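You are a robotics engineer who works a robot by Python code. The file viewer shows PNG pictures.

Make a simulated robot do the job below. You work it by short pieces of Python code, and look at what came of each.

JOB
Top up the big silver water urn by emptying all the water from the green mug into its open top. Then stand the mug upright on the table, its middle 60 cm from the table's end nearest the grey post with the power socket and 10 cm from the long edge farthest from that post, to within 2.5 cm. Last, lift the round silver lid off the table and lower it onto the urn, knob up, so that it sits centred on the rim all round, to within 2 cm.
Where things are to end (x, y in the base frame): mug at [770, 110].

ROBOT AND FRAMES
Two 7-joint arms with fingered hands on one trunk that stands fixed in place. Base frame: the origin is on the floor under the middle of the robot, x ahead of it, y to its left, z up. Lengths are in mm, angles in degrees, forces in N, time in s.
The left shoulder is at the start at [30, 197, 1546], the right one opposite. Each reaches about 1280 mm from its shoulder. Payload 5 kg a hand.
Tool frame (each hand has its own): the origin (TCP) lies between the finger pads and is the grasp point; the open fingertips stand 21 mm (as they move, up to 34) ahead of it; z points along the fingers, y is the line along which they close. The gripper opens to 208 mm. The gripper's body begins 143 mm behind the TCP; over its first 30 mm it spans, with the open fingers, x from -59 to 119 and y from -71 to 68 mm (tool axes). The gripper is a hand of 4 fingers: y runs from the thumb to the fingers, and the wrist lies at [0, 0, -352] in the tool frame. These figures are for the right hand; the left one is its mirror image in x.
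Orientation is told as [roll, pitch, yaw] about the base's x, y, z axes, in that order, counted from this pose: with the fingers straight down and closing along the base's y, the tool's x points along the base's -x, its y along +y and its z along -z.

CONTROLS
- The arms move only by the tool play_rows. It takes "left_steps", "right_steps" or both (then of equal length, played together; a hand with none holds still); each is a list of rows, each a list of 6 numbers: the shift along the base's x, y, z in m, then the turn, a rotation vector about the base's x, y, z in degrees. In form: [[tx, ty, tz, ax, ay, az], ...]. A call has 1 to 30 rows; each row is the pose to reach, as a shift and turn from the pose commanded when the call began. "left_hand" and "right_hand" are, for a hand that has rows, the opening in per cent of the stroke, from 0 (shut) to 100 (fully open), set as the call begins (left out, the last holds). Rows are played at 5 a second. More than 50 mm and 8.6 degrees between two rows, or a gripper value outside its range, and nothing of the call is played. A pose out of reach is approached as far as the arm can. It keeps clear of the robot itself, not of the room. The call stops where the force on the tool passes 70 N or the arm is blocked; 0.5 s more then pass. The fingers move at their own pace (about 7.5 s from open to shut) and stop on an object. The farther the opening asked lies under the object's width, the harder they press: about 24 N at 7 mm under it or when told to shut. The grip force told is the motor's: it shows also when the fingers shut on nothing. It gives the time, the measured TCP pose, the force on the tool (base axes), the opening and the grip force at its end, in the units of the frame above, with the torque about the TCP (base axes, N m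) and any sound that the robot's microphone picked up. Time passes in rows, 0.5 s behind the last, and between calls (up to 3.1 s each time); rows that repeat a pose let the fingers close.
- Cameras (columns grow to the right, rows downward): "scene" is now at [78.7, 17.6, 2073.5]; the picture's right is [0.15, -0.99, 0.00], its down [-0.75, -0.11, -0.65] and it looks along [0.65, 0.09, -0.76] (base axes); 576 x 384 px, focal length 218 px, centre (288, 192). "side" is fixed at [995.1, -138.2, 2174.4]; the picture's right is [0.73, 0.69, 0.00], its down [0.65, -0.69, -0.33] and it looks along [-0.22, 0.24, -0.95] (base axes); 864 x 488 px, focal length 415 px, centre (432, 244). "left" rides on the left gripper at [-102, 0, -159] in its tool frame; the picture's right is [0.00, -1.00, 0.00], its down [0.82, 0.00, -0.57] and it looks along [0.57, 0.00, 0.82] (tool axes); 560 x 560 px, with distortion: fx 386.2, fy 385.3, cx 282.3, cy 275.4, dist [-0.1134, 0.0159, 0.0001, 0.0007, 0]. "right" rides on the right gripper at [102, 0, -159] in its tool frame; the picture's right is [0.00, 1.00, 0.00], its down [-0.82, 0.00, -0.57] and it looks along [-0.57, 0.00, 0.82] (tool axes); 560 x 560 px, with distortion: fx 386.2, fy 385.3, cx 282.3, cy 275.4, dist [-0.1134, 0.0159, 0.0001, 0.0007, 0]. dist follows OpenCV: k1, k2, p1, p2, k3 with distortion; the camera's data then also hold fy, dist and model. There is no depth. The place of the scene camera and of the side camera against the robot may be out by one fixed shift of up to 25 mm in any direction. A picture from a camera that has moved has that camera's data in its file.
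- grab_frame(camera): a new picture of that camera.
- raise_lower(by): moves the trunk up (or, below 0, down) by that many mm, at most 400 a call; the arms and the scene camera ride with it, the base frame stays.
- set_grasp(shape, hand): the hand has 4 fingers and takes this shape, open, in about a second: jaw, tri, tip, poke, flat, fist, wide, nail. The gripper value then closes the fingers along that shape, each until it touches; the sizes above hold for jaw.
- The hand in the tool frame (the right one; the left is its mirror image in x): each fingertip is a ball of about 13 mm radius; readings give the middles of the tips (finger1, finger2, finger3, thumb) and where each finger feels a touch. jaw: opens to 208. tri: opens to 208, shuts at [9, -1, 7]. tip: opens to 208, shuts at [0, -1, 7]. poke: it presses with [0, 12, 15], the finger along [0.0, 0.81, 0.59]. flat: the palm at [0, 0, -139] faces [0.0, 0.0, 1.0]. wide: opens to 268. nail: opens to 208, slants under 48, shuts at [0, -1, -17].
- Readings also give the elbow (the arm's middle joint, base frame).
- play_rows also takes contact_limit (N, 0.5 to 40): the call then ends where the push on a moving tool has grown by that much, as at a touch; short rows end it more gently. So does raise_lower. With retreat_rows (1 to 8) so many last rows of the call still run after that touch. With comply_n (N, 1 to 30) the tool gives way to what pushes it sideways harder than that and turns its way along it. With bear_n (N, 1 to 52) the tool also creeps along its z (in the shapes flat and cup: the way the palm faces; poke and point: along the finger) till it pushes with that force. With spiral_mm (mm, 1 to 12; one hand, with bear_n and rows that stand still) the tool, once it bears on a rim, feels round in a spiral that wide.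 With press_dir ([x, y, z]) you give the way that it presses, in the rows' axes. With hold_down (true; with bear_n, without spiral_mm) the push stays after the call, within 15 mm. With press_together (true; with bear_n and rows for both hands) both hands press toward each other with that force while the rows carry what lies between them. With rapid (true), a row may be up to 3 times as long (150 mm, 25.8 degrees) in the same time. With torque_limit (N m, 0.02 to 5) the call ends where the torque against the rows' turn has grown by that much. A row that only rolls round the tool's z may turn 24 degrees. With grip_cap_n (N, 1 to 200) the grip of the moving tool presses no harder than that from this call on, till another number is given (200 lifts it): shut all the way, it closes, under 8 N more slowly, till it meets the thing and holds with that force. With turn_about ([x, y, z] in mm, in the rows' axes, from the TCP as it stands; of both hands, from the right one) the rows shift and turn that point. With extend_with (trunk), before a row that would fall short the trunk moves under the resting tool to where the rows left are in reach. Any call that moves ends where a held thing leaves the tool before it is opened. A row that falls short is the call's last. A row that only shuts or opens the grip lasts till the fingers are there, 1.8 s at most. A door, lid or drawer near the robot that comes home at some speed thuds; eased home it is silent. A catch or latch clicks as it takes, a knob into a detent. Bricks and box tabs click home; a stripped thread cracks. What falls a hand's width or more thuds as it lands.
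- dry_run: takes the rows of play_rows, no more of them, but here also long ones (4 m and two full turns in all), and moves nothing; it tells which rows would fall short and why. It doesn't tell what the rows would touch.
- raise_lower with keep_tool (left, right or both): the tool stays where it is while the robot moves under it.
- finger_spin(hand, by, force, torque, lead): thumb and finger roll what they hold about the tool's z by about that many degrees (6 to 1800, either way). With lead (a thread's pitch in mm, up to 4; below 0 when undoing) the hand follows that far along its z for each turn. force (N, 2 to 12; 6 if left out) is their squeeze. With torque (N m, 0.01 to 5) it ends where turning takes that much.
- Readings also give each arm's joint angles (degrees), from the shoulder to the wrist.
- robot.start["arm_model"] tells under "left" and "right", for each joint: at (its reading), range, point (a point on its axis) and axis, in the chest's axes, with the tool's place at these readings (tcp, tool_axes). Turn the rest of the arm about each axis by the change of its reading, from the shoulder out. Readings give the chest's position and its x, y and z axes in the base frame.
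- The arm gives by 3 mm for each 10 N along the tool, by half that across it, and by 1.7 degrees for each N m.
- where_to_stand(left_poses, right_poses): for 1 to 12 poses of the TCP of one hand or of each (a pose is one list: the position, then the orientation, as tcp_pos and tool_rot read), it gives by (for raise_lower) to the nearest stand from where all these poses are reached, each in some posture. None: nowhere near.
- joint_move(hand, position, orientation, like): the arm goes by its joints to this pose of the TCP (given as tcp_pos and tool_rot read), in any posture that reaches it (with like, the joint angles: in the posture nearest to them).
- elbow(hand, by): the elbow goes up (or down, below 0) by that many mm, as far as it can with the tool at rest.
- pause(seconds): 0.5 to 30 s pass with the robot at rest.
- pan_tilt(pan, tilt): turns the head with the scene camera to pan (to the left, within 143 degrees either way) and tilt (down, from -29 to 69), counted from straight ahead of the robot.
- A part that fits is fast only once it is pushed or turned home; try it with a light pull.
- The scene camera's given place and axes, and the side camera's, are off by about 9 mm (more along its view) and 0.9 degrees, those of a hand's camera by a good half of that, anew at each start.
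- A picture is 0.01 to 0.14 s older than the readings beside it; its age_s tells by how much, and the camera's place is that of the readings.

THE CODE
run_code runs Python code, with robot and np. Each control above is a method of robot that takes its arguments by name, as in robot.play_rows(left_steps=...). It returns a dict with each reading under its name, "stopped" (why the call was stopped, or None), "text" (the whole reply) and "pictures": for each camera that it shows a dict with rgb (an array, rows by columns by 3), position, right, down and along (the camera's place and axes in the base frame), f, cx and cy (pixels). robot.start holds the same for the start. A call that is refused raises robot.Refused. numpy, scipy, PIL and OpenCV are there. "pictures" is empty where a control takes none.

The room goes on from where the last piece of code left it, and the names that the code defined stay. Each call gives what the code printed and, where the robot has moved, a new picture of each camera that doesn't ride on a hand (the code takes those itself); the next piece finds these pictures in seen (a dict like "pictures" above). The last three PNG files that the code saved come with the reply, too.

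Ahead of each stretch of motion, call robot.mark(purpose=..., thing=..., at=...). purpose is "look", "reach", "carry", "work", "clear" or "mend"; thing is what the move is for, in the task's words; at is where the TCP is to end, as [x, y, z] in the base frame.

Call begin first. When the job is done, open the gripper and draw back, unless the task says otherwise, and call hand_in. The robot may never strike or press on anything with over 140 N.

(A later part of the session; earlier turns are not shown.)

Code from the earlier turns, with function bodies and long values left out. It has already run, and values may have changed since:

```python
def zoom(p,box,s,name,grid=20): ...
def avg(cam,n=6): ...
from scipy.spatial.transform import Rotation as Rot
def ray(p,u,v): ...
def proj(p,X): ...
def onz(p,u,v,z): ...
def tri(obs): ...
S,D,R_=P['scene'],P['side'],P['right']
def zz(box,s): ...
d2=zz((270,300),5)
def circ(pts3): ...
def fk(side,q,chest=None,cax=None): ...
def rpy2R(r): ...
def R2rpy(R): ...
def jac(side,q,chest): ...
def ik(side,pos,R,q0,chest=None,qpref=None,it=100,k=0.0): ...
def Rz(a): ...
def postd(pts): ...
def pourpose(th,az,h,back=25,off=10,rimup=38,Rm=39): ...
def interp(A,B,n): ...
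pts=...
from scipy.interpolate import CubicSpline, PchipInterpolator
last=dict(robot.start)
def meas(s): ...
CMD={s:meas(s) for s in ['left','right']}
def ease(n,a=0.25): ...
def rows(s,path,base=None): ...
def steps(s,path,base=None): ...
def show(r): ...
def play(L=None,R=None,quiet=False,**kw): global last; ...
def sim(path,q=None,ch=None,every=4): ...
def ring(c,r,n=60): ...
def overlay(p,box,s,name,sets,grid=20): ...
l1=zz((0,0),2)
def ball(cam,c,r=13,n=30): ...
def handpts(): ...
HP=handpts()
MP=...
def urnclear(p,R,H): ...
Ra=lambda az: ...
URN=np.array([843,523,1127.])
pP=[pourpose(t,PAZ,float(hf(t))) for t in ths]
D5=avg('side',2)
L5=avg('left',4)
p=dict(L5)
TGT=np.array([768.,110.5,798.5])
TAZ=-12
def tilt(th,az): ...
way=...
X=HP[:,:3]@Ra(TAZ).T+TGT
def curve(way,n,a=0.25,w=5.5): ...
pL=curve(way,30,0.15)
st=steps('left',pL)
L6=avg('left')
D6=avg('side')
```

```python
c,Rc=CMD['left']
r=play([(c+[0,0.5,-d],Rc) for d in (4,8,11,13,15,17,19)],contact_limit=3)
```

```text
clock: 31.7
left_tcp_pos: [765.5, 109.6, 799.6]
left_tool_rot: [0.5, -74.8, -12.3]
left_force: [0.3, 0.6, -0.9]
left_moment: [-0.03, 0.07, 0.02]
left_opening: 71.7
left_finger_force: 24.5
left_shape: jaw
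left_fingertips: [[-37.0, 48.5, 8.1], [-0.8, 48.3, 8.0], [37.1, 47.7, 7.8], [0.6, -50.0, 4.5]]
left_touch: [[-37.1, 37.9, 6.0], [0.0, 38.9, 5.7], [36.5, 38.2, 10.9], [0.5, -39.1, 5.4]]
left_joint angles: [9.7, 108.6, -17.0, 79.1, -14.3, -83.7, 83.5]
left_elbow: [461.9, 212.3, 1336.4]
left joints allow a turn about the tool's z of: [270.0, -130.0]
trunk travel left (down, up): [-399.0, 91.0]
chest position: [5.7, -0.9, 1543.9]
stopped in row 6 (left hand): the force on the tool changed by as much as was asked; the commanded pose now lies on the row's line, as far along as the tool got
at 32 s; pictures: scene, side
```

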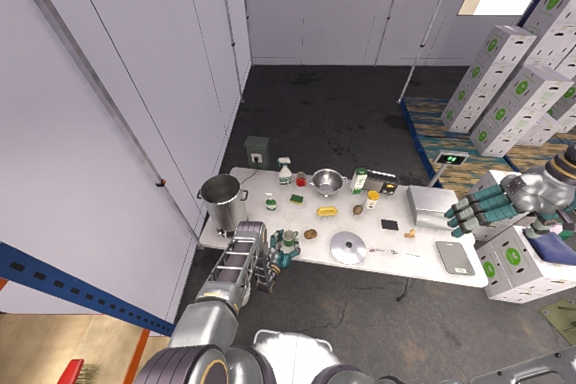

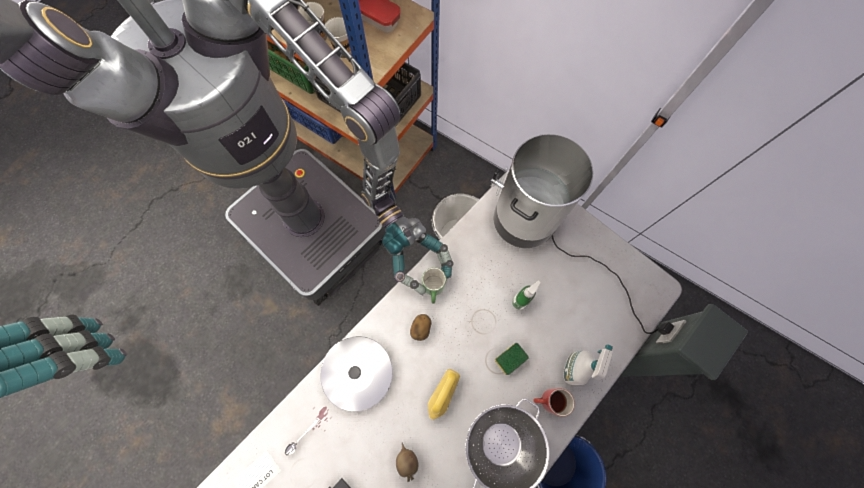

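```python
CMD['left']=(np.array([768,111,798.5]),Ra(TAZ))
c,Rc=CMD['left']
KN=np.array([786,-275,782.])
V=(np.array([690,-135,865.]),rpy2R([0,-58,-36]))
a_=Rz(TAZ)@[1,0,0]
pC=[(c,Rc)]*4+curve([(c,Rc),(c-a_*50+[0,0,22],Rc),(c-a_*92+[0,-45,50],rpy2R([0,-73,-16])),V],14,0.3)
print(steps('left',pC))
def mugclear(p,R):
    H=HP.copy(); m=H[:,2]>-100; H[m,1]+=np.sign(H[m,1])*15
    X=H[:,:3]@R.T+p; return round((np.hypot(np.maximum(np.linalg.norm(X[:,:2]-[769,110],axis=1)-39,0),np.maximum(X[:,2]-838,0))-H[:,3]+3).min())
print([mugclear(*x) for x in pC])
q=sim(pC)
ch=np.array(last['chest position'])
for dz in range(-30,-301,-30):
    q,e,pts_=ik('left',*V,q,ch+[0,0,dz]); print(dz,q,round(e),pts_[3],round(postd(pts_)))
Rk=rpy2R([0,-6,-32])
q=sim(curve([V,(KN+[-20,15,70],rpy2R([0,-15,-32])),(KN,Rk)],16),q,ch+[0,0,-300])
for q4 in [2,10,20,30,40]:
    pp=fk('left',[0,90,0,q4,0,0,0])[2]; print(q4,np.linalg.norm(pp[5]-pp[1]))
print(robot.dry_run(left_steps=rows('left',pC))['text'])
```

```text
(np.float64(31.4), np.float64(3.5))
[12, 12, 12, 12, 11, 11, 23, 28, 25, 14, 15, 29, 47, 62, 76, 87, 97, 101]
0 [768.  111.  798.5] [ 10.1 109.  -17.4  77.7 -14.7 -82.8  84. ] 0.0 elbow [ 460.   211.3 1331.8] 256
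4 [762.8 113.5 800.5] [ 10.2 108.8 -17.5  78.7 -14.8 -83.5  84. ] 0.0 elbow [ 460.8  212.9 1333.5] 256
8 [679.4  91.5 846.5] [  7.3 104.3 -17.9  96.  -16.3 -93.6  81. ] 0.0 elbow [ 478.2  206.1 1372.7] 259
12 [680.4 -28.8 862.2] [ -3.1  99.3 -15.6 100.7 -17.4 -81.5  78.9] 0.0 elbow [ 495.5  140.7 1438.8] 273
16 [ 689.3 -129.3  865. ] [-11.1  95.9 -13.   99.  -17.4 -66.2  78.8] 0.0 elbow [ 494.8   86.3 1488.5] 281
17 [ 690. -135.  865.] [-11.6  95.7 -12.9  98.7 -17.4 -65.2  78.8] 0.0 elbow [ 494.4   83.4 1491. ] 282
-30 [-12.6  92.3 -12.6 102.6 -17.  -65.5  78.6] 0 [ 497.1   84.  1490.6] 282
-60 [-13.6  88.9 -12.4 106.2 -16.7 -65.5  78.4] 0 [ 498.    85.1 1490.4] 281
-90 [-14.6  85.5 -12.2 109.6 -16.3 -65.3  78.3] 0 [ 497.2   86.8 1490.3] 281
-120 [-15.7  82.  -12.1 112.8 -15.9 -64.9  78.2] 0 [ 494.5   89.1 1490.4] 281
-150 [-16.7  78.5 -11.9 115.8 -15.6 -64.2  78.2] 0 [ 489.9   92.  1490.5] 281
-180 [-17.7  74.9 -11.8 118.6 -15.2 -63.2  78.3] 0 [ 483.4   95.6 1490.6] 281
-210 [-18.7  71.3 -11.7 121.1 -14.9 -62.   78.4] 0 [ 475.    99.9 1490.6] 280
-240 [-19.8  67.6 -11.6 123.5 -14.5 -60.5  78.5] 0 [ 464.6  105.1 1490.4] 280
-270 [-20.8  63.9 -11.6 125.6 -14.2 -58.7  78.7] 0 [ 452.1  111.2 1489.8] 280
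-300 [-21.9  60.1 -11.5 127.4 -13.8 -56.7  78.9] 0 [ 437.7  118.2 1488.5] 279
0 [ 691.3 -137.8  865. ] [-22.4  59.7 -11.4 127.  -13.1 -55.1  79. ] 0.0 elbow [ 435.   115.8 1492.1] 280
4 [ 715.  -185.4  864. ] [-31.9  56.9 -12.4 116.4  -1.5 -26.2  79.4] 0.0 elbow [ 394.9   68.8 1532.2] 286
8 [ 745.9 -236.4  858.9] [-41.7  62.7 -19.8  94.5   7.1   9.6  81.6] 0.0 elbow [ 371.   -10.4 1515.4] 287
12 [ 777.8 -270.   820.3] [-40.3  77.1 -22.4  64.2   7.4  41.8  85.6] 0.0 elbow [ 403.5  -59.4 1410.4] 287
15 [ 786. -275.  782.] [-37.9  83.9 -22.4  53.6   7.3  48.7  86.3] 0.0 elbow [ 419.1  -66.8 1352.6] 287
2 921.4031634889193
10 924.0586765160707
20 921.0577821568671
30 911.0582773172675
40 894.1366428444885
every row is in reach
left fingertips at the last pose, as now bent (base frame): [[738.0, -113.0, 894.0], [723.0, -101.0, 862.0], [706.0, -90.0, 831.0], [662.0, -181.0, 864.0]]
at 32 s; pictures: scene, side
```

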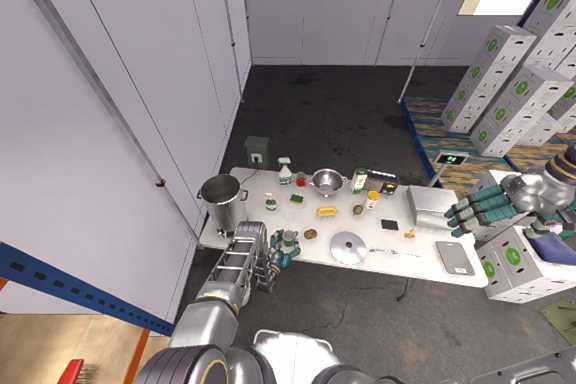

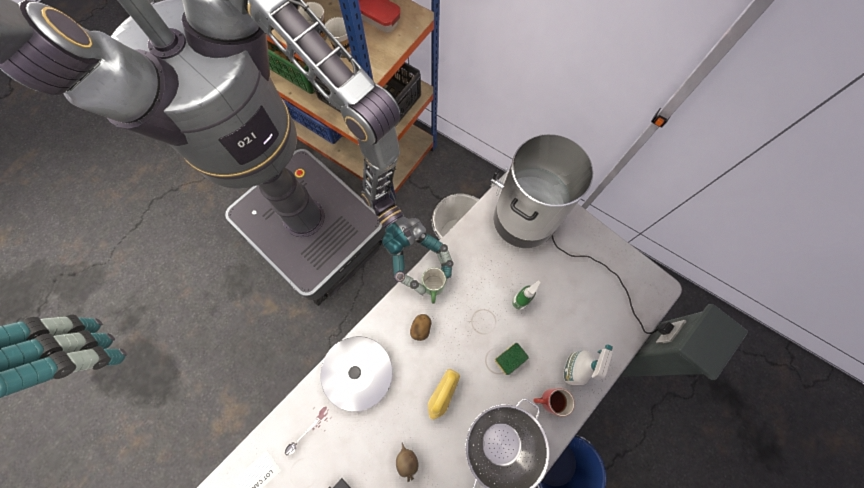

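```python
V=(np.array([685,-135,868.]),rpy2R([0,-60,-38]))
pC=[(c,Rc)]*4+curve([(c,Rc),(c-a_*55+[0,0,24],Rc),(c-a_*108+[0,-50,58],rpy2R([0,-73,-16])),V],13,0.3)
print(steps('left',pC),[mugclear(*x) for x in pC])
robot.mark(purpose='clear',thing='green mug',at=[685,-135,868])
r=play(pC,left_hand=52)
L7=avg('left'); D7=avg('side'); S7=avg('scene')
overlay(L7,(0,0,560,560),2,'a.png',[ring([786,-275,757],117),ring([786,-275,787],21)])
overlay(D7,(310,200,510,420),5,'b.png',[ring([770,110,838],39)])
```

```text
(np.float64(36.0), np.float64(4.0)) [12, 12, 12, 12, 11, 13, 27, 35, 39, 30, 33, 49, 65, 78, 88, 98, 101]
clock: 36.8
left_tcp_pos: [683.0, -135.7, 870.4]
left_tool_rot: [0.6, -60.2, -38.5]
left_force: [-0.2, -0.2, -0.2]
left_moment: [-0.01, 0.04, -0.03]
left_opening: 107.3
left_finger_force: 0.0
left_shape: jaw
left_fingertips: [[-36.1, 65.8, 7.8], [-0.6, 65.9, 7.8], [37.0, 67.4, 7.7], [-0.4, -69.5, 6.3]]
left_joint angles: [-10.8, 96.2, -13.3, 99.7, -20.0, -68.7, 78.0]
left_elbow: [492.8, 92.1, 1487.4]
left joints allow a turn about the tool's z of: [300.0, -190.0]
trunk travel left (down, up): [-399.0, 91.0]
chest position: [5.0, -2.8, 1544.3]
at 37 s; pictures: scene, side, a.png, b.png
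```

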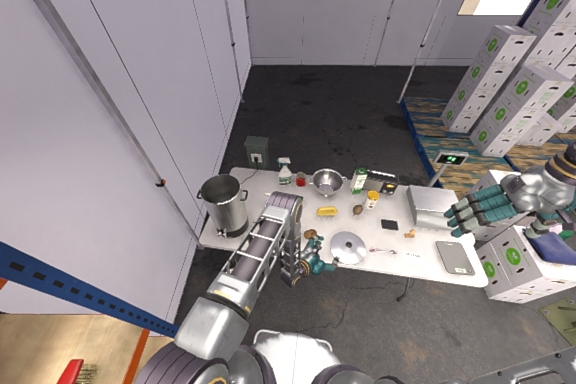

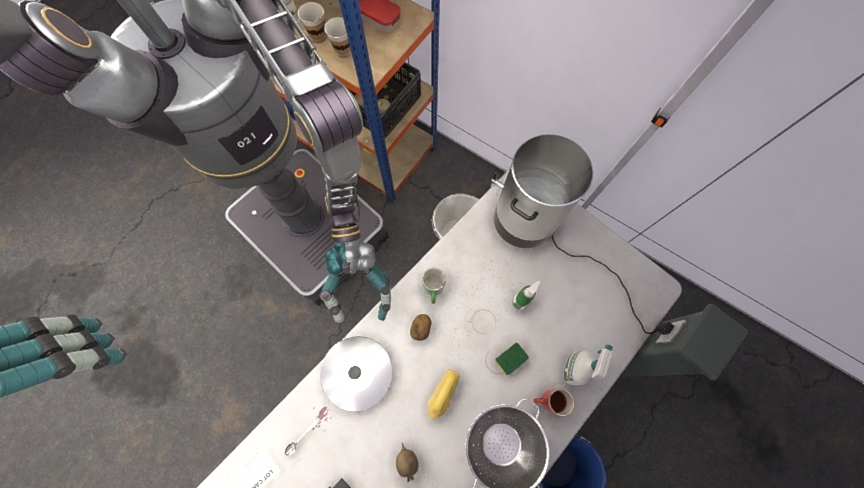

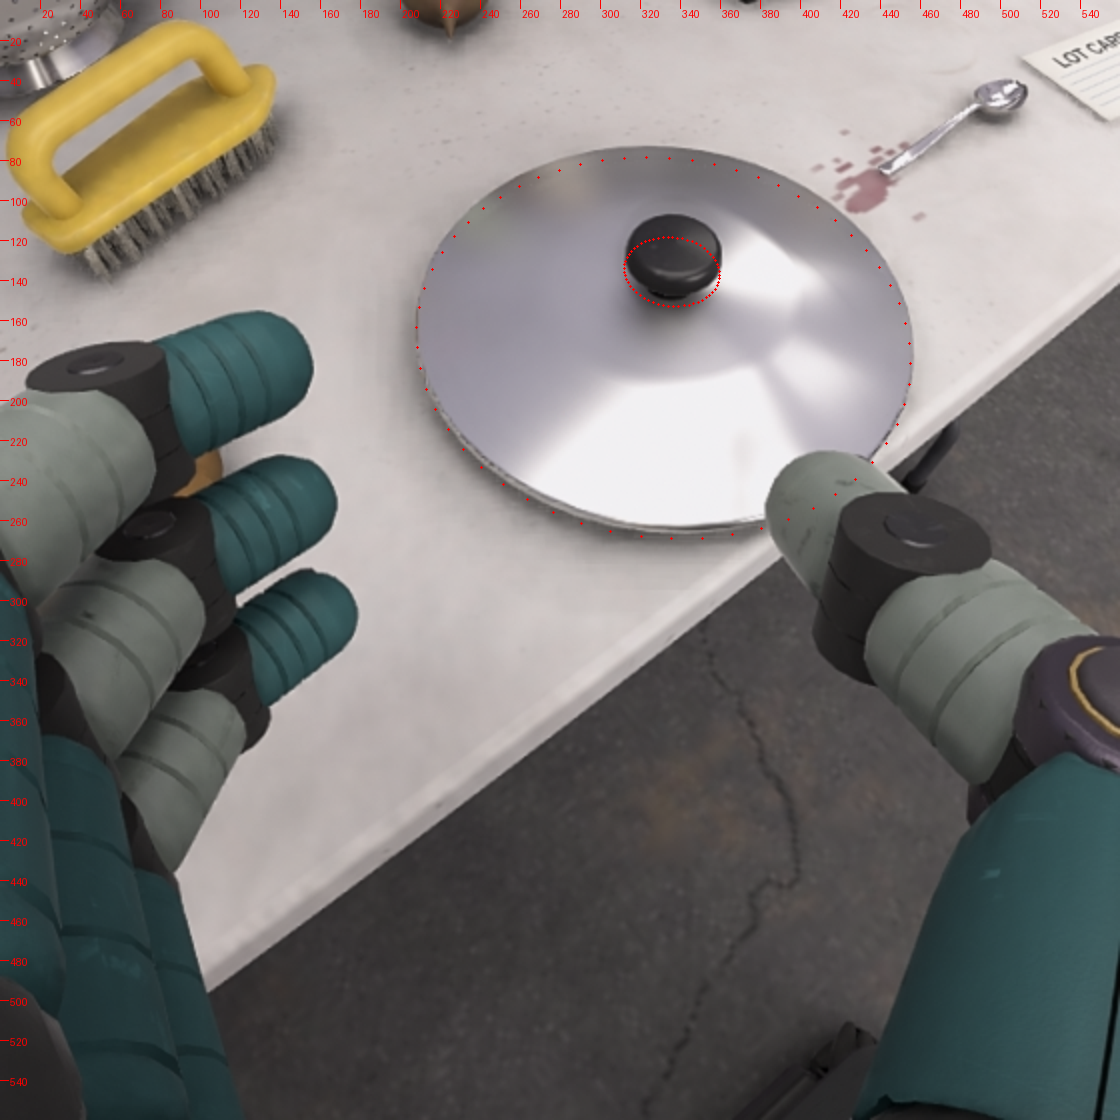

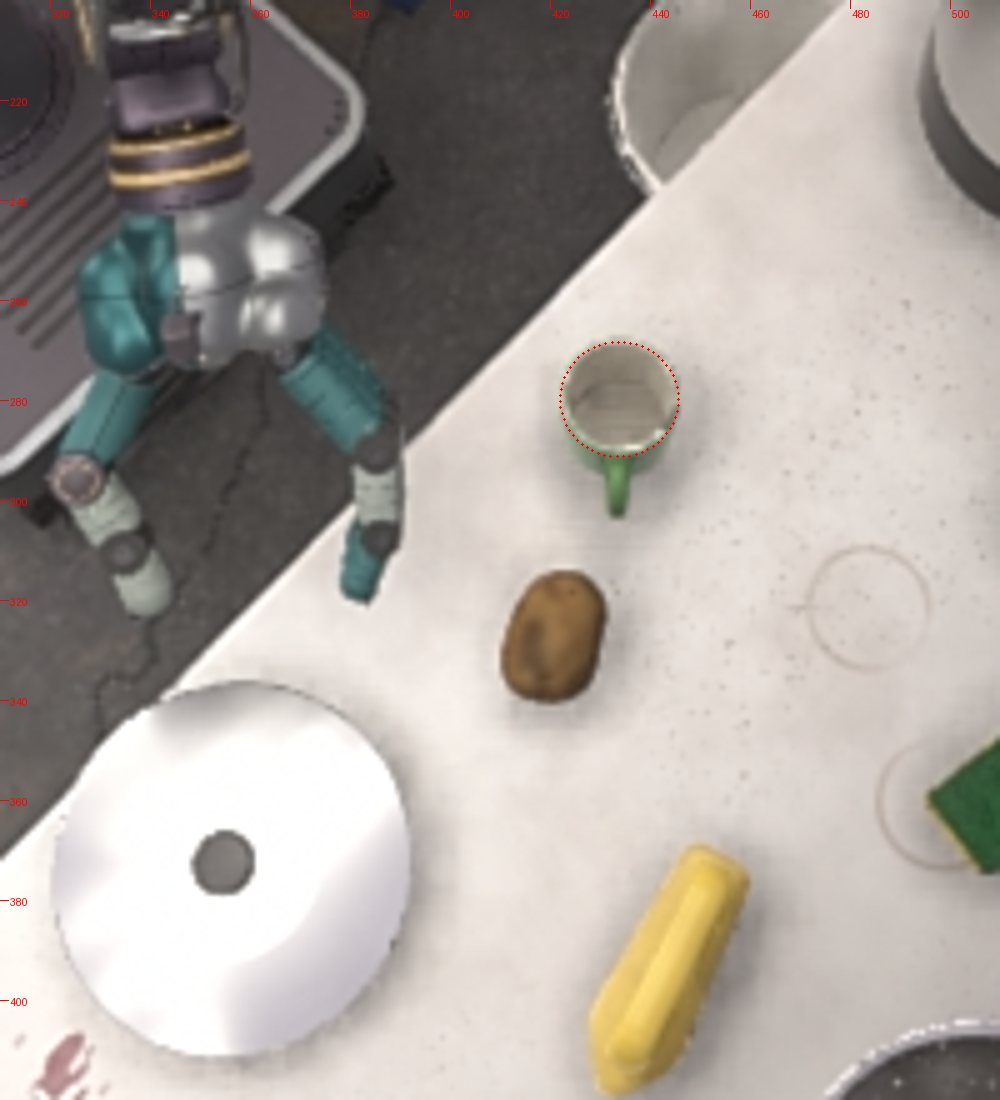

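```python
lidL=[(416,320),(440,232),(520,170),(650,146),(780,178),(880,262),(913,355),(890,435),(760,518),(670,528),(560,505),(470,445),(427,385)]
for z in [750,755,760,765]: print(z,circ([onz(L7,*l1(*q),z) for q in lidL]))
for z in [785,790,795,800,805]: print('knob',z,onz(L7,*l1(674,254),z),onz(D,*d2(424,362),z))
print('stain',tri([(L7,*l1(868,190))]+pts['stain'][1:]))
for z in [740,745]: print('edge',onz(L7,*l1(208,992),z),onz(L7,*l1(1120,288),z))
p=dict(L7); p['rgb']=(255*(L7['rgb']/255)**0.6).astype(np.uint8)
zoom(p,(285,90,395,200),9,'a.png',10)
```

```text
750 [ 796.9 -284.   122.3    1.5]
755 [ 793.7 -280.5  120.2    1.5]
760 [ 790.5 -277.   118.1    1.5]
765 [ 787.3 -273.5  115.9    1.4]
knob 785 [ 794.7 -284.1  785. ] [ 785.1 -275.3  785. ]
knob 790 [ 791.1 -280.1  790. ] [ 785.9 -274.8  790. ]
knob 795 [ 787.5 -276.1  795. ] [ 786.6 -274.3  795. ]
knob 800 [ 783.9 -272.1  800. ] [ 787.4 -273.9  800. ]
knob 805 [ 780.3 -268.1  805. ] [ 788.2 -273.4  805. ]
Traceback (most recent call last):
  File "code23", line 5, in <module>
    print('stain',tri([(L7,*l1(868,190))]+pts['stain'][1:]))
                                          ~~~^^^^^^^^^
IndexError: only integers, slices (`:`), ellipsis (`...`), numpy.newaxis (`None`) and integer or boolean arrays are valid indices
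at 37 s; pictures: none, as the robot has not moved
```

```python
print('stain',tri([(L7,*l1(868,190)),(D,*d2(263,565))]))
for z in [740,745]: print('edge',onz(L7,*l1(208,992),z),onz(L7,*l1(1120,288),z))
p=dict(L7); p['rgb']=(255*(L7['rgb']/255)**0.6).astype(np.uint8)
zoom(p,(285,90,395,200),9,'a.png',10)
cx,cy=787.5,-275.3
overlay(p,(285,90,395,200),9,'b.png',[ring([cx,cy,799],18),ring([cx,cy,791],21),ring([cx,cy,782],12),ring([cx,cy,779],52)],10)
```

```text
stain (array([ 794.6, -434.5,  749. ]), [0.7, 0.7])
edge [665.4  37.1 740. ] [ 664.  -508.7  740. ]
edge [664.5  35.1 745. ] [ 663.2 -501.5  745. ]
at 37 s; pictures: a.png, b.png
```

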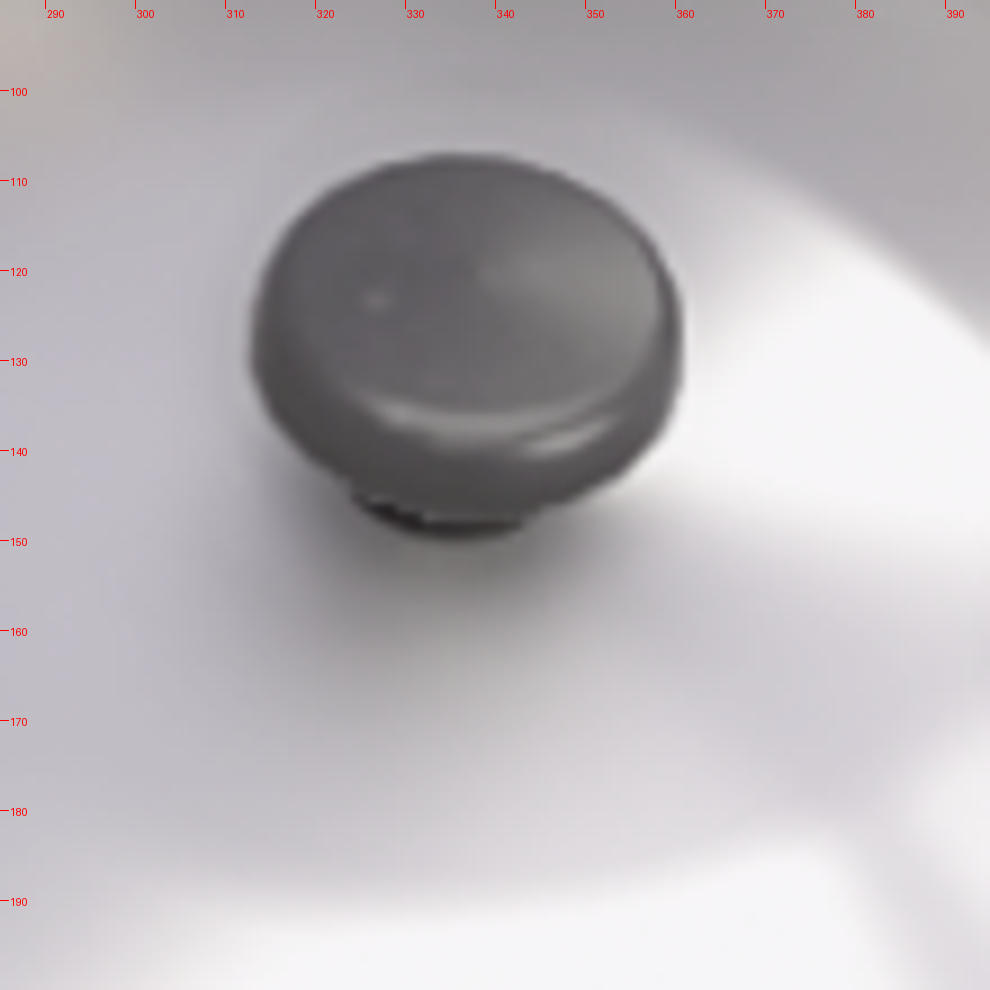

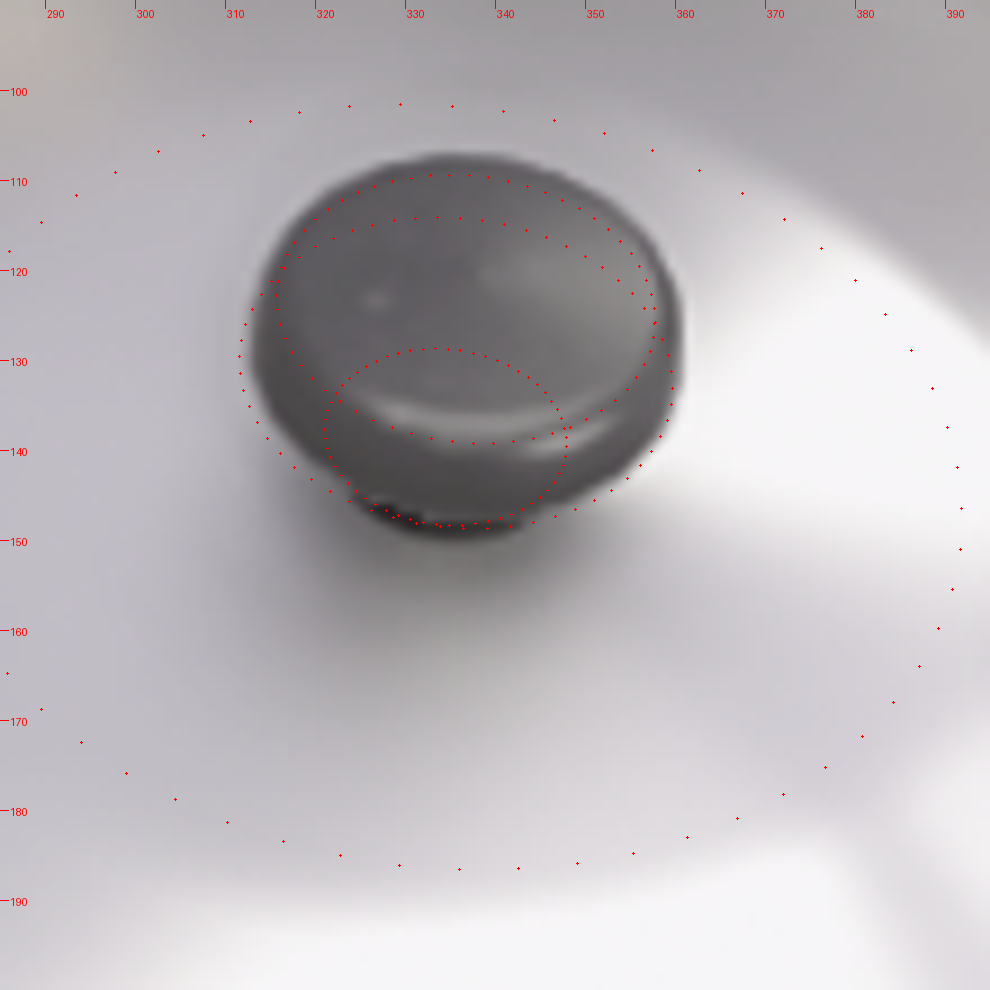

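```python
KN=np.array([785.5,-275.5,798.]); Rk=rpy2R([0,-2,-32])
print(robot.dry_run(left_steps=rows('left',[(KN+[0,0,50],Rk),(KN,Rk)]))['text'])
ch=np.array(last['chest position'])
for DZ in (-240,-300):
    q=np.array(last['left_joint angles'])
    for dz in np.linspace(0,DZ,8): q,e,pp=ik('left',*V,q,ch+[0,0,dz])
    pK=curve([V,(np.array([752,-232,872.]),rpy2R([0,-20,-34])),(KN+[0,0,45],Rk)],13,0.3)
    q=sim(pK+[(KN,Rk)],q,ch+[0,0,DZ],3)
print(steps('left',pK))
```

```text
left hand would fall short: row 1, 2 (row 1: the arm is stretched; short by 7.0 mm and 2.0 degrees; the last pose is in reach with the trunk moved by -100.0 mm; with extend_with the robot looks for a place from which the rows are in reach)
left fingertips at the last pose, as now bent (base frame): [[851.0, -241.0, 793.0], [819.0, -222.0, 792.0], [789.0, -201.0, 790.0], [748.0, -336.0, 793.0]]
0 [ 686.8 -137.8  868.3] [-19.3  67.6 -12.4 123.6 -17.6 -61.3  79. ] 0.0 elbow [ 465.   107.1 1490. ] 282
3 [ 709.  -171.3  871. ] [-27.3  62.4 -12.2 116.7  -8.7 -34.8  80.8] 0.0 elbow [ 428.    71.9 1545.8] 287
6 [ 738.2 -213.   872. ] [-35.6  64.  -15.6  98.9  -0.9  -0.1  83. ] 0.0 elbow [ 400.4   14.9 1554.6] 289
9 [ 768.7 -254.1  862.2] [-37.6  74.9 -18.1  70.    1.3  35.6  87.1] 0.0 elbow [ 412.3  -39.4 1481. ] 289
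12 [ 785.5 -275.5  843. ] [-34.8  86.9 -18.3  44.7   1.6  57.5  89.1] 0.0 elbow [ 431.1  -60.2 1381.9] 289
13 [ 785.5 -275.5  798. ] [-33.6  91.  -18.3  41.7   1.7  56.2  89.1] 0.0 elbow [ 435.   -62.3 1346. ] 289
0 [ 686.8 -137.8  868.3] [-21.5  60.  -12.3 127.6 -17.1 -57.5  79.6] 0.0 elbow [ 438.   119.8 1488.2] 281
3 [ 709.  -171.3  871. ] [-29.6  55.6 -12.7 119.3  -8.4 -30.4  81.3] 0.0 elbow [ 398.    86.4 1535.4] 286
6 [ 738.2 -213.   872. ] [-37.8  58.4 -16.5 100.4  -1.2   4.2  83.6] 0.0 elbow [ 376.1   27.7 1535.2] 289
9 [ 768.7 -254.1  862.2] [-38.9  70.2 -18.2  71.3   0.6  39.3  87.5] 0.0 elbow [ 398.9  -29.7 1458.4] 289
12 [ 785.5 -275.5  843. ] [-36.2  82.1 -18.1  47.    1.2  60.2  89.2] 0.0 elbow [ 424.4  -55.2 1362.8] 289
13 [ 785.5 -275.5  798. ] [-35.1  85.6 -18.   45.5   1.3  58.1  89.2] 0.0 elbow [ 429.9  -58.6 1332.8] 289
(np.float64(18.7), np.float64(5.8))
at 37 s; pictures: scene, side
```

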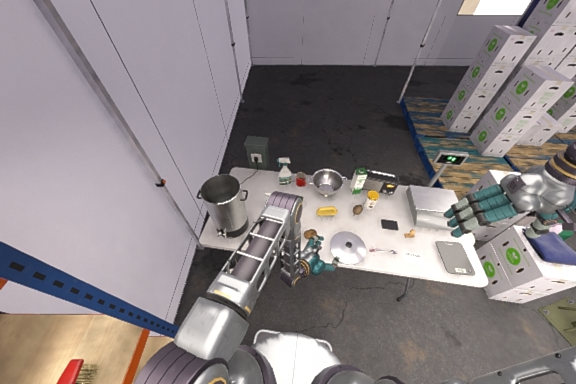

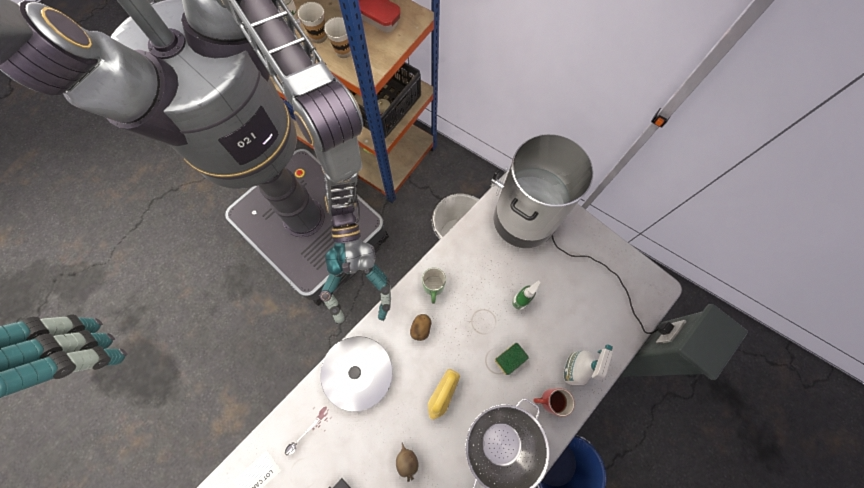

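```python
robot.mark(purpose='reach',thing='round silver lid',at=[785.5,-275.5,799])
r=robot.raise_lower(by=-200,keep_tool='left'); last.update(r); show(r); print(r['right_tcp_pos'])
CMD['left']=meas('left'); CMD['right']=meas('right')
pK=curve([CMD['left'],(np.array([752,-232,872.]),rpy2R([0,-20,-34])),(KN+[0,0,38],Rk)],13,0.3)
dr=robot.dry_run(left_steps=rows('left',pK+[(KN,Rk)])); print(dr['text'],steps('left',pK))
if not r['stopped'] and 'every row is in reach' in dr['text']:
    r=play(pK,left_hand=34)
    L8=avg('left'); D8=avg('side'); S8=avg('scene')
    p,R=meas('left'); tips=np.array([p+R@np.array(t) for t in last['left_fingertips']]); print(tips)
    overlay(L8,(0,0,560,560),2,'a.png',[ring([cx,cy,799],19),ring([cx,cy,790],21),ring([cx,cy,780],12),ring([cx,cy,762],117)]+[ball(L8,t) for t in tips])
```

```text
clock: 40.4
left_tcp_pos: [682.1, -135.2, 869.8]
left_tool_rot: [0.0, -60.0, -37.9]
left_force: [-1.6, -0.5, 0.2]
left_moment: [-0.03, 0.02, 0.0]
left_opening: 107.3
left_finger_force: 0.0
left_shape: jaw
left_fingertips: [[-36.1, 65.8, 7.8], [-0.6, 65.9, 7.8], [37.0, 67.4, 7.7], [-0.4, -69.5, 6.3]]
left_joint angles: [-18.1, 73.0, -12.5, 121.6, -17.8, -66.4, 78.4]
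left_elbow: [479.1, 101.5, 1488.3]
trunk travel left (down, up): [-199.0, 291.0]
chest position: [5.3, -2.9, 1345.0]
[540.0, -579.1, 1276.0]
every row is in reach
left fingertips at the last pose, as now bent (base frame): [[853.0, -240.0, 790.0], [822.0, -220.0, 789.0], [791.0, -200.0, 788.0], [750.0, -334.0, 791.0]] (np.float64(19.6), np.float64(5.8))
clock: 43.6
left_tcp_pos: [786.0, -275.2, 833.3]
left_tool_rot: [-0.1, -1.9, -32.0]
left_force: [0.2, 0.7, -0.9]
left_moment: [-0.01, -0.04, 0.01]
left_opening: 70.9
left_finger_force: 0.1
left_shape: jaw
left_fingertips: [[-37.4, 49.2, 8.9], [-0.3, 48.6, 7.9], [37.4, 48.7, 9.2], [0.1, -51.1, 6.4]]
left_joint angles: [-34.2, 90.6, -18.8, 42.8, 2.4, 55.6, 89.0]
left_elbow: [431.8, -59.1, 1389.4]
left joints allow a turn about the tool's z of: [280.0, -90.0]
trunk travel left (down, up): [-199.0, 291.0]
chest position: [5.3, -4.0, 1344.2]
[[ 844.  -253.5  825.6]
 [ 812.2 -234.3  825.3]
 [ 780.4 -214.3  822.8]
 [ 759.  -318.6  827. ]]
at 44 s; pictures: scene, side, a.png
```

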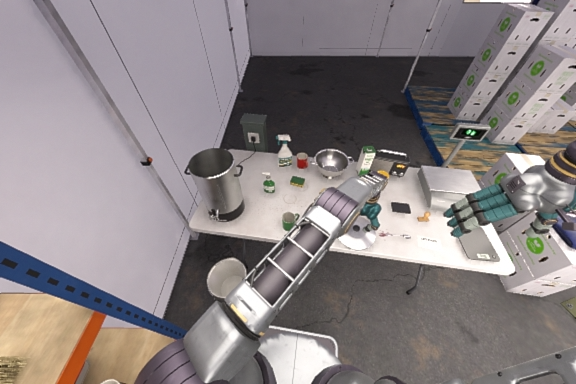

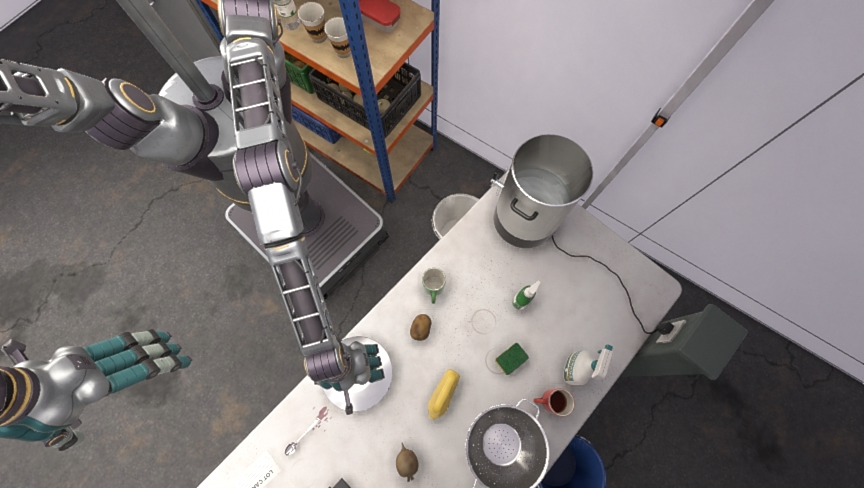

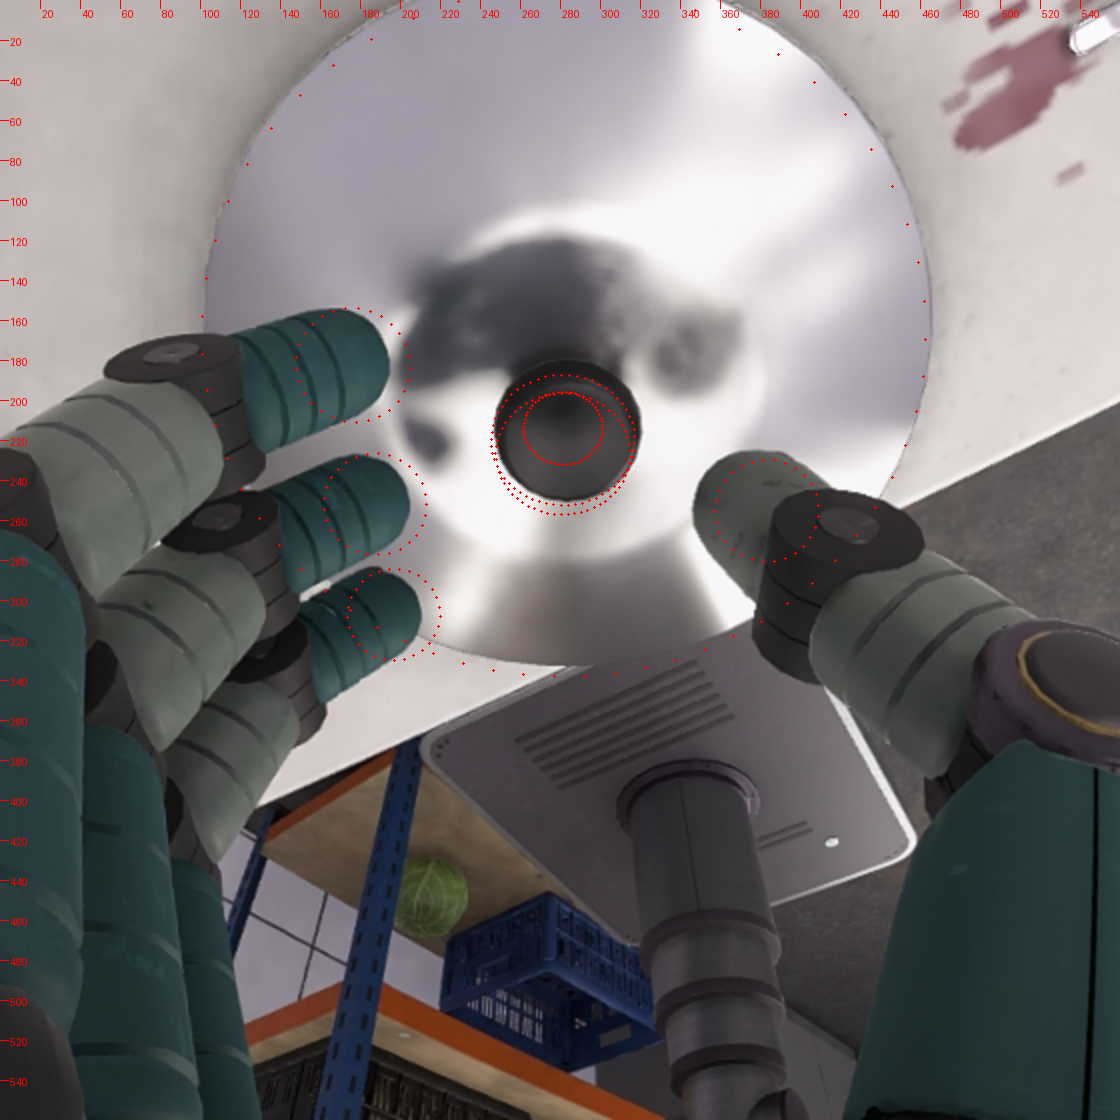

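```python
def corr(p,t=3.0,px=2.5):
    q=dict(p); q['position']=p['position']+t*p['right']; q['cx']=p['cx']-px; return q
lid8=[(362,0),(262,115),(212,230),(204,300),(450,640),(560,666),(700,640),(905,470),(932,320),(900,170),(830,70),(750,2)]
for t,px in [(0,0),(3,2.5),(4.3,0)]:
    a,b=corr(L7,t,px),corr(L8,t,px)
    print(t,px,'knob',tri([(a,*l1(674,254)),(b,*l1(568,430))]),'spot',tri([(a,*l1(920,216)),(b,*l1(1070,175))]))
    for z in [755,760]: print('   ',z,circ([onz(a,*l1(*q),z) for q in lidL]),circ([onz(b,*l1(*q),z) for q in lid8]))
print(CMD['left'][0], fk('left',last['left_joint angles'],last['chest position'],last['chest axes'])[0])
```

```text
0 0 knob (array([ 790.6, -279.1,  791. ]), [0.3, 0.3]) spot (array([ 766. , -450.2,  743.1]), [0.4, 0.4])
    755 [ 793.7 -280.5  120.2    1.5] [ 790.6 -279.   120.5    1.8]
    760 [ 790.5 -277.   118.1    1.5] [ 792.2 -280.   118.1    1.8]
3 2.5 knob (array([ 787.8, -283.1,  790.7]), [0.7, 0.7]) spot (array([ 762.9, -455.1,  742.5]), [0.9, 0.9])
    755 [ 790.3 -284.9  120.3    1.4] [ 788.1 -282.9  120.6    1.9]
    760 [ 787.2 -281.3  118.1    1.3] [ 789.7 -283.9  118.1    1.9]
4.3 0 knob (array([ 788.2, -282.7,  790.7]), [0.3, 0.3]) spot (array([ 763.6, -454.1,  742.8]), [0.4, 0.4])
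    755 [ 791.1 -283.9  120.2    1.5] [ 788.3 -282.6  120.5    1.8]
    760 [ 787.9 -280.4  118.1    1.5] [ 789.9 -283.6  118.     1.8]
[ 785.5 -275.5  836. ] [ 782.6 -277.5  838.5]
at 44 s; pictures: none, as the robot has not moved
```

```python
c,Rc=CMD['left']; sh=np.array([2.3,-6.7,0])
Rk1=rpy2R([0,-1,-32])
path=[(c+sh*min(1,d/14)+[0,0,-d],Rk1) for d in (5,10,15,20,25,30,34,37,39.5,42)]
r=play(path,left_hand=29,contact_limit=3)
L9=avg('left')
p,R=meas('left'); tips=np.array([p+R@np.array(t) for t in last['left_fingertips']]); print(tips)
cx,cy=788.2,-282.7
overlay(corr(L9,4.3,0),(0,0,560,560),2,'a.png',[ring([cx,cy,791],21),ring([cx,cy,758],118)]+[ball(L9,t) for t in tips])
```

```text
clock: 46.4
left_tcp_pos: [786.7, -280.9, 795.0]
left_tool_rot: [0.3, -1.3, -32.0]
left_force: [-0.3, 0.3, 1.0]
left_moment: [0.01, -0.05, -0.01]
left_opening: 61.7
left_finger_force: 0.1
left_shape: jaw
left_fingertips: [[-36.8, 42.9, 7.9], [0.5, 42.8, 8.1], [37.2, 43.7, 7.9], [0.2, -46.2, 5.5]]
left_touch: [-, [7.6, 42.1, 22.5], -, -]
left_joint angles: [-32.6, 96.6, -19.0, 34.7, 2.3, 58.2, 89.6]
left_elbow: [437.1, -64.5, 1341.4]
left joints allow a turn about the tool's z of: [270.0, -90.0]
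trunk travel left (down, up): [-198.0, 292.0]
chest position: [5.4, -4.1, 1344.2]
stopped in row 10 (left hand): the force on the tool changed by as much as was asked; the commanded pose now lies on the row's line, as far along as the tool got
[[ 840.8 -264.1  788.2]
 [ 809.1 -244.4  787.1]
 [ 778.5 -224.2  786.5]
 [ 762.2 -320.   789.3]]
at 46 s; pictures: scene, side, a.png
```

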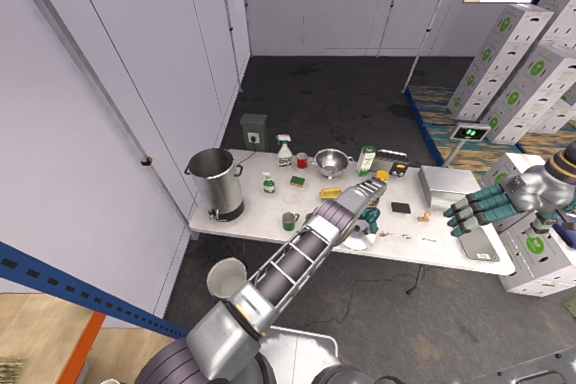

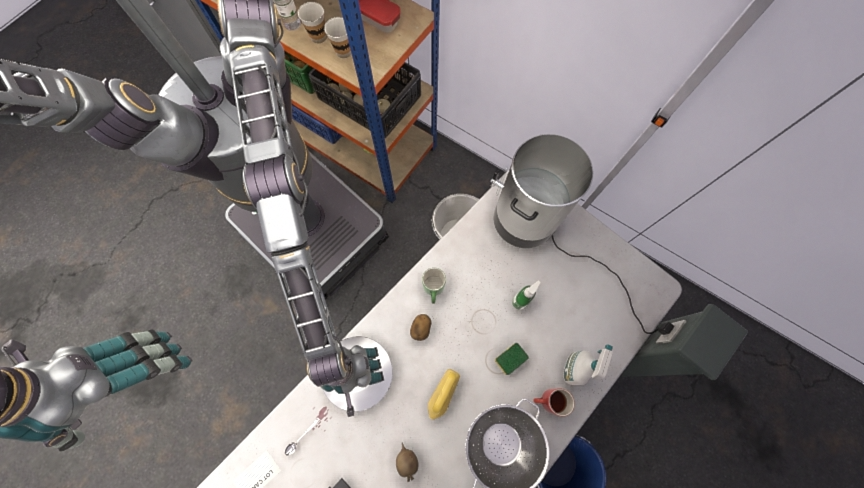

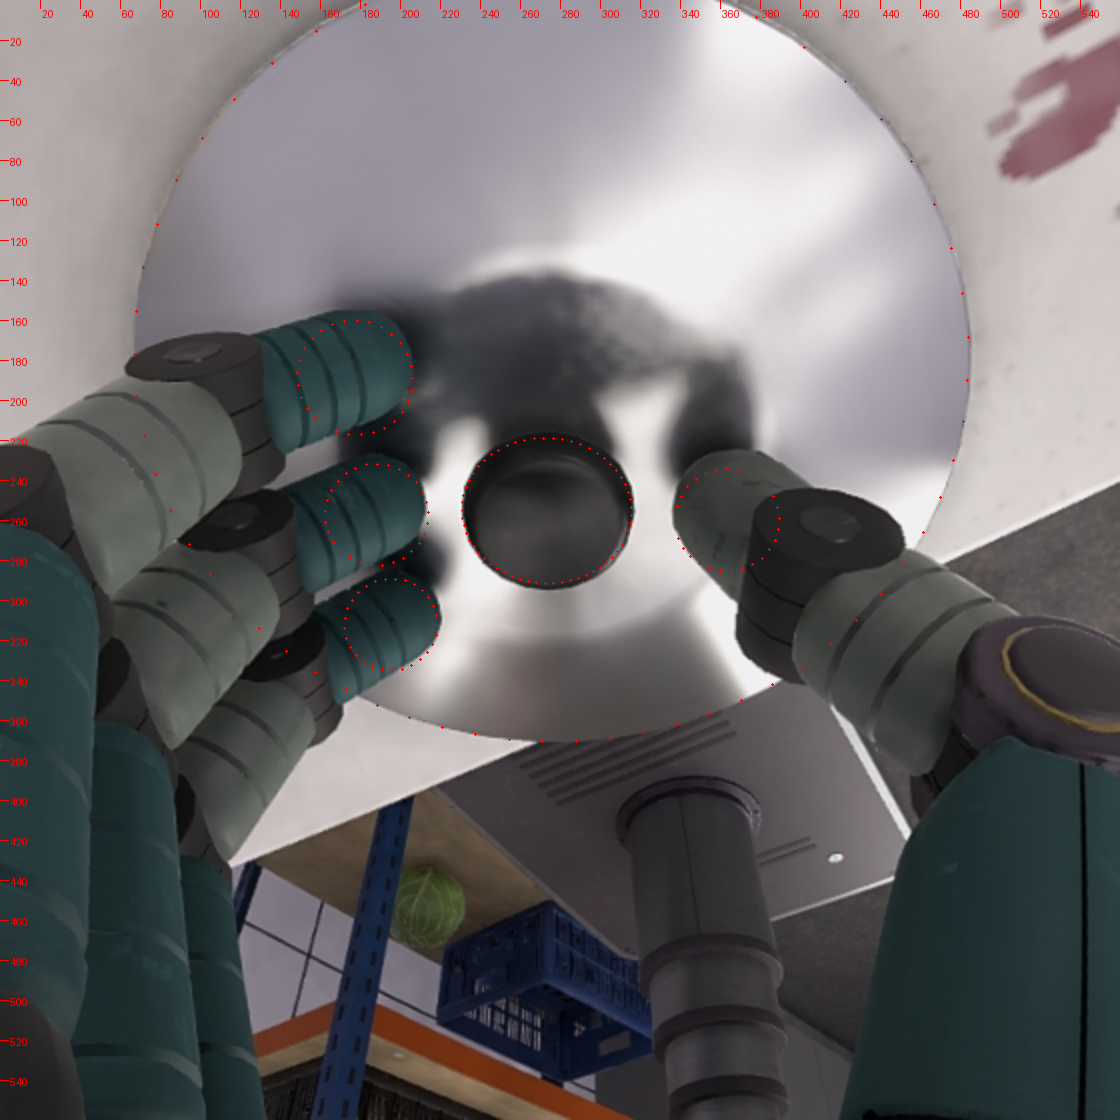

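```python
CMD['left']=(c+sh+[0,0,-40.5],Rk1)
g=CMD['left'][0]+[0,0,1.5]
r=play([(g,Rk1)]*4,left_hand=0)
L10=avg('left'); GP=meas('left')
p,R=meas('left'); tips=np.array([p+R@np.array(t) for t in last['left_fingertips']]); print(tips)
overlay(corr(L10,4.3,0),(0,0,560,560),2,'a.png',[ring([cx,cy,791],21),ring([cx,cy,758],118)])
```

```text
clock: 48.4
left_tcp_pos: [787.0, -283.1, 797.6]
left_tool_rot: [0.2, -1.3, -32.0]
left_force: [-0.2, -0.1, -0.2]
left_mean force: [-0.03, 0.01, -0.13]
left_moment: [-0.03, 0.01, -0.01]
left_opening: 34.9
left_finger_force: 0.1
left_shape: jaw
left_fingertips: [[-36.9, 19.1, 8.3], [-0.2, 34.8, 8.0], [37.4, 20.5, 8.4], [0.4, -37.2, 5.8]]
left_touch: [-, [-0.8, 23.1, 8.3], -, -]
left_joint angles: [-32.7, 96.3, -18.9, 35.0, 2.3, 58.2, 89.6]
left_elbow: [432.9, -64.3, 1342.1]
left joints allow a turn about the tool's z of: [270.0, -90.0]
trunk travel left (down, up): [-198.0, 292.0]
chest position: [5.4, -4.1, 1344.2]
[[ 828.6 -286.5  790.2]
 [ 805.8 -253.8  789.7]
 [ 766.3 -246.   788.4]
 [ 767.1 -314.5  791.7]]
at 49 s; pictures: scene, side, a.png
```

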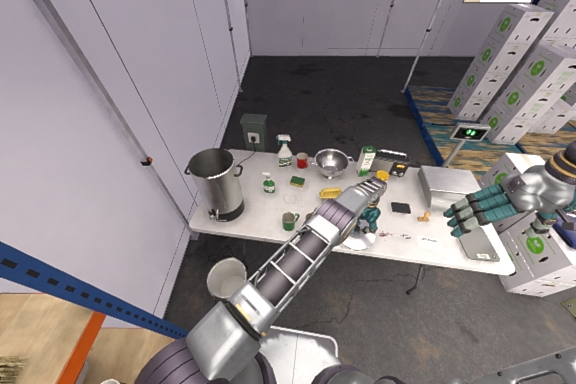

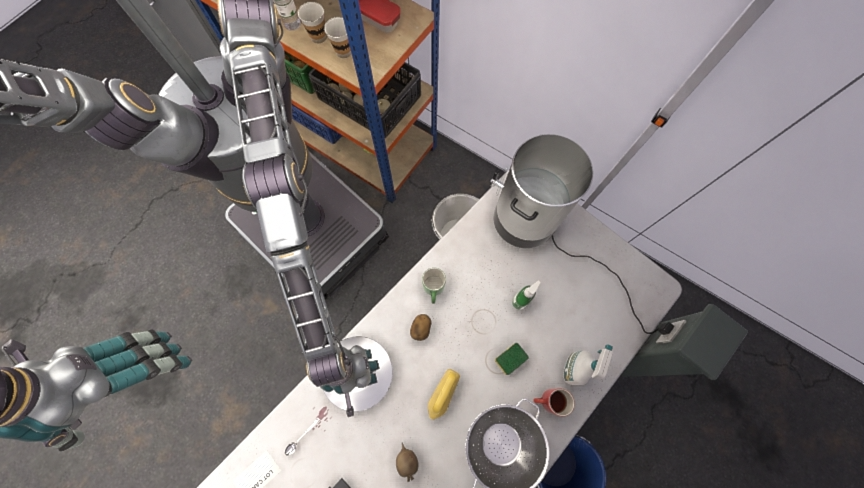

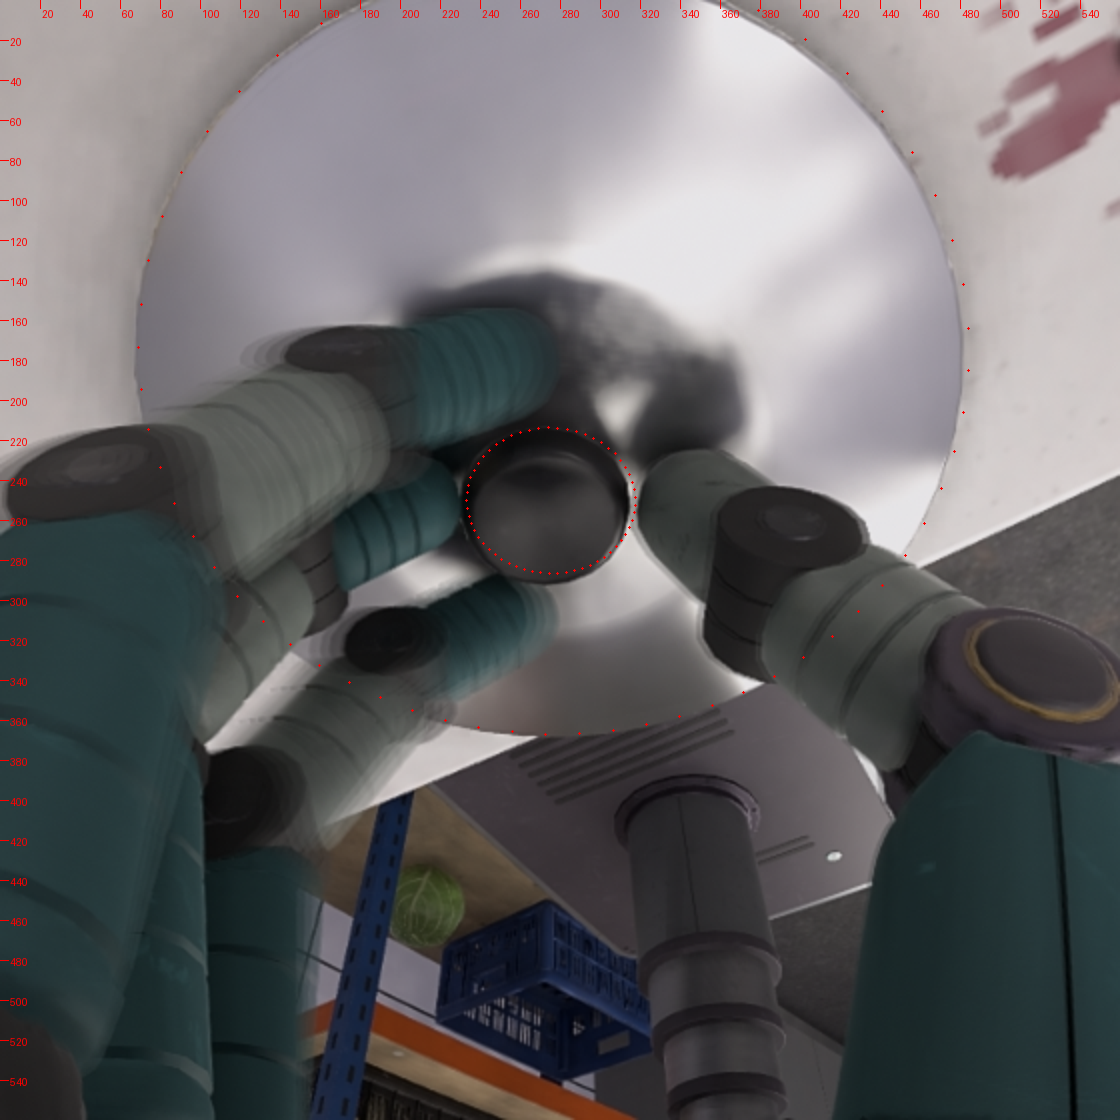

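```python
r=robot.grab_frame(camera='left'); print(r['text'])
if 'left_finger_force' not in r:
    r=robot.pause(seconds=0.5); show(r)
last.update(r)
L10=avg('left',3)
overlay(corr(L10,4.3,0),(0,0,560,560),2,'a.png',[ring([cx,cy,791],21),ring([cx,cy,758],118)])
```

```text
taken
clock: 49.9
left_tcp_pos: [786.9, -283.2, 797.5]
left_tool_rot: [0.4, -1.2, -32.0]
left_force: [-0.8, -0.5, 0.9]
left_mean force: [0.11, 0.06, 0.11]
left_moment: [0.12, -0.1, 0.04]
left_opening: 23.3
left_finger_force: 23.5
left_shape: jaw
left_fingertips: [[-37.2, 1.1, 4.0], [0.1, 36.5, 8.1], [37.8, 0.4, 4.3], [0.2, -28.2, 3.7]]
left_touch: [-, [0.0, 25.8, 8.2], -, [1.6, -17.4, 3.7]]
left_joint angles: [-32.9, 96.4, -19.1, 34.9, 2.2, 58.2, 89.9]
left_elbow: [432.3, -65.4, 1339.7]
trunk travel left (down, up): [-198.0, 292.0]
chest position: [5.4, -4.2, 1344.2]
at 50 s; pictures: scene, side, a.png
```

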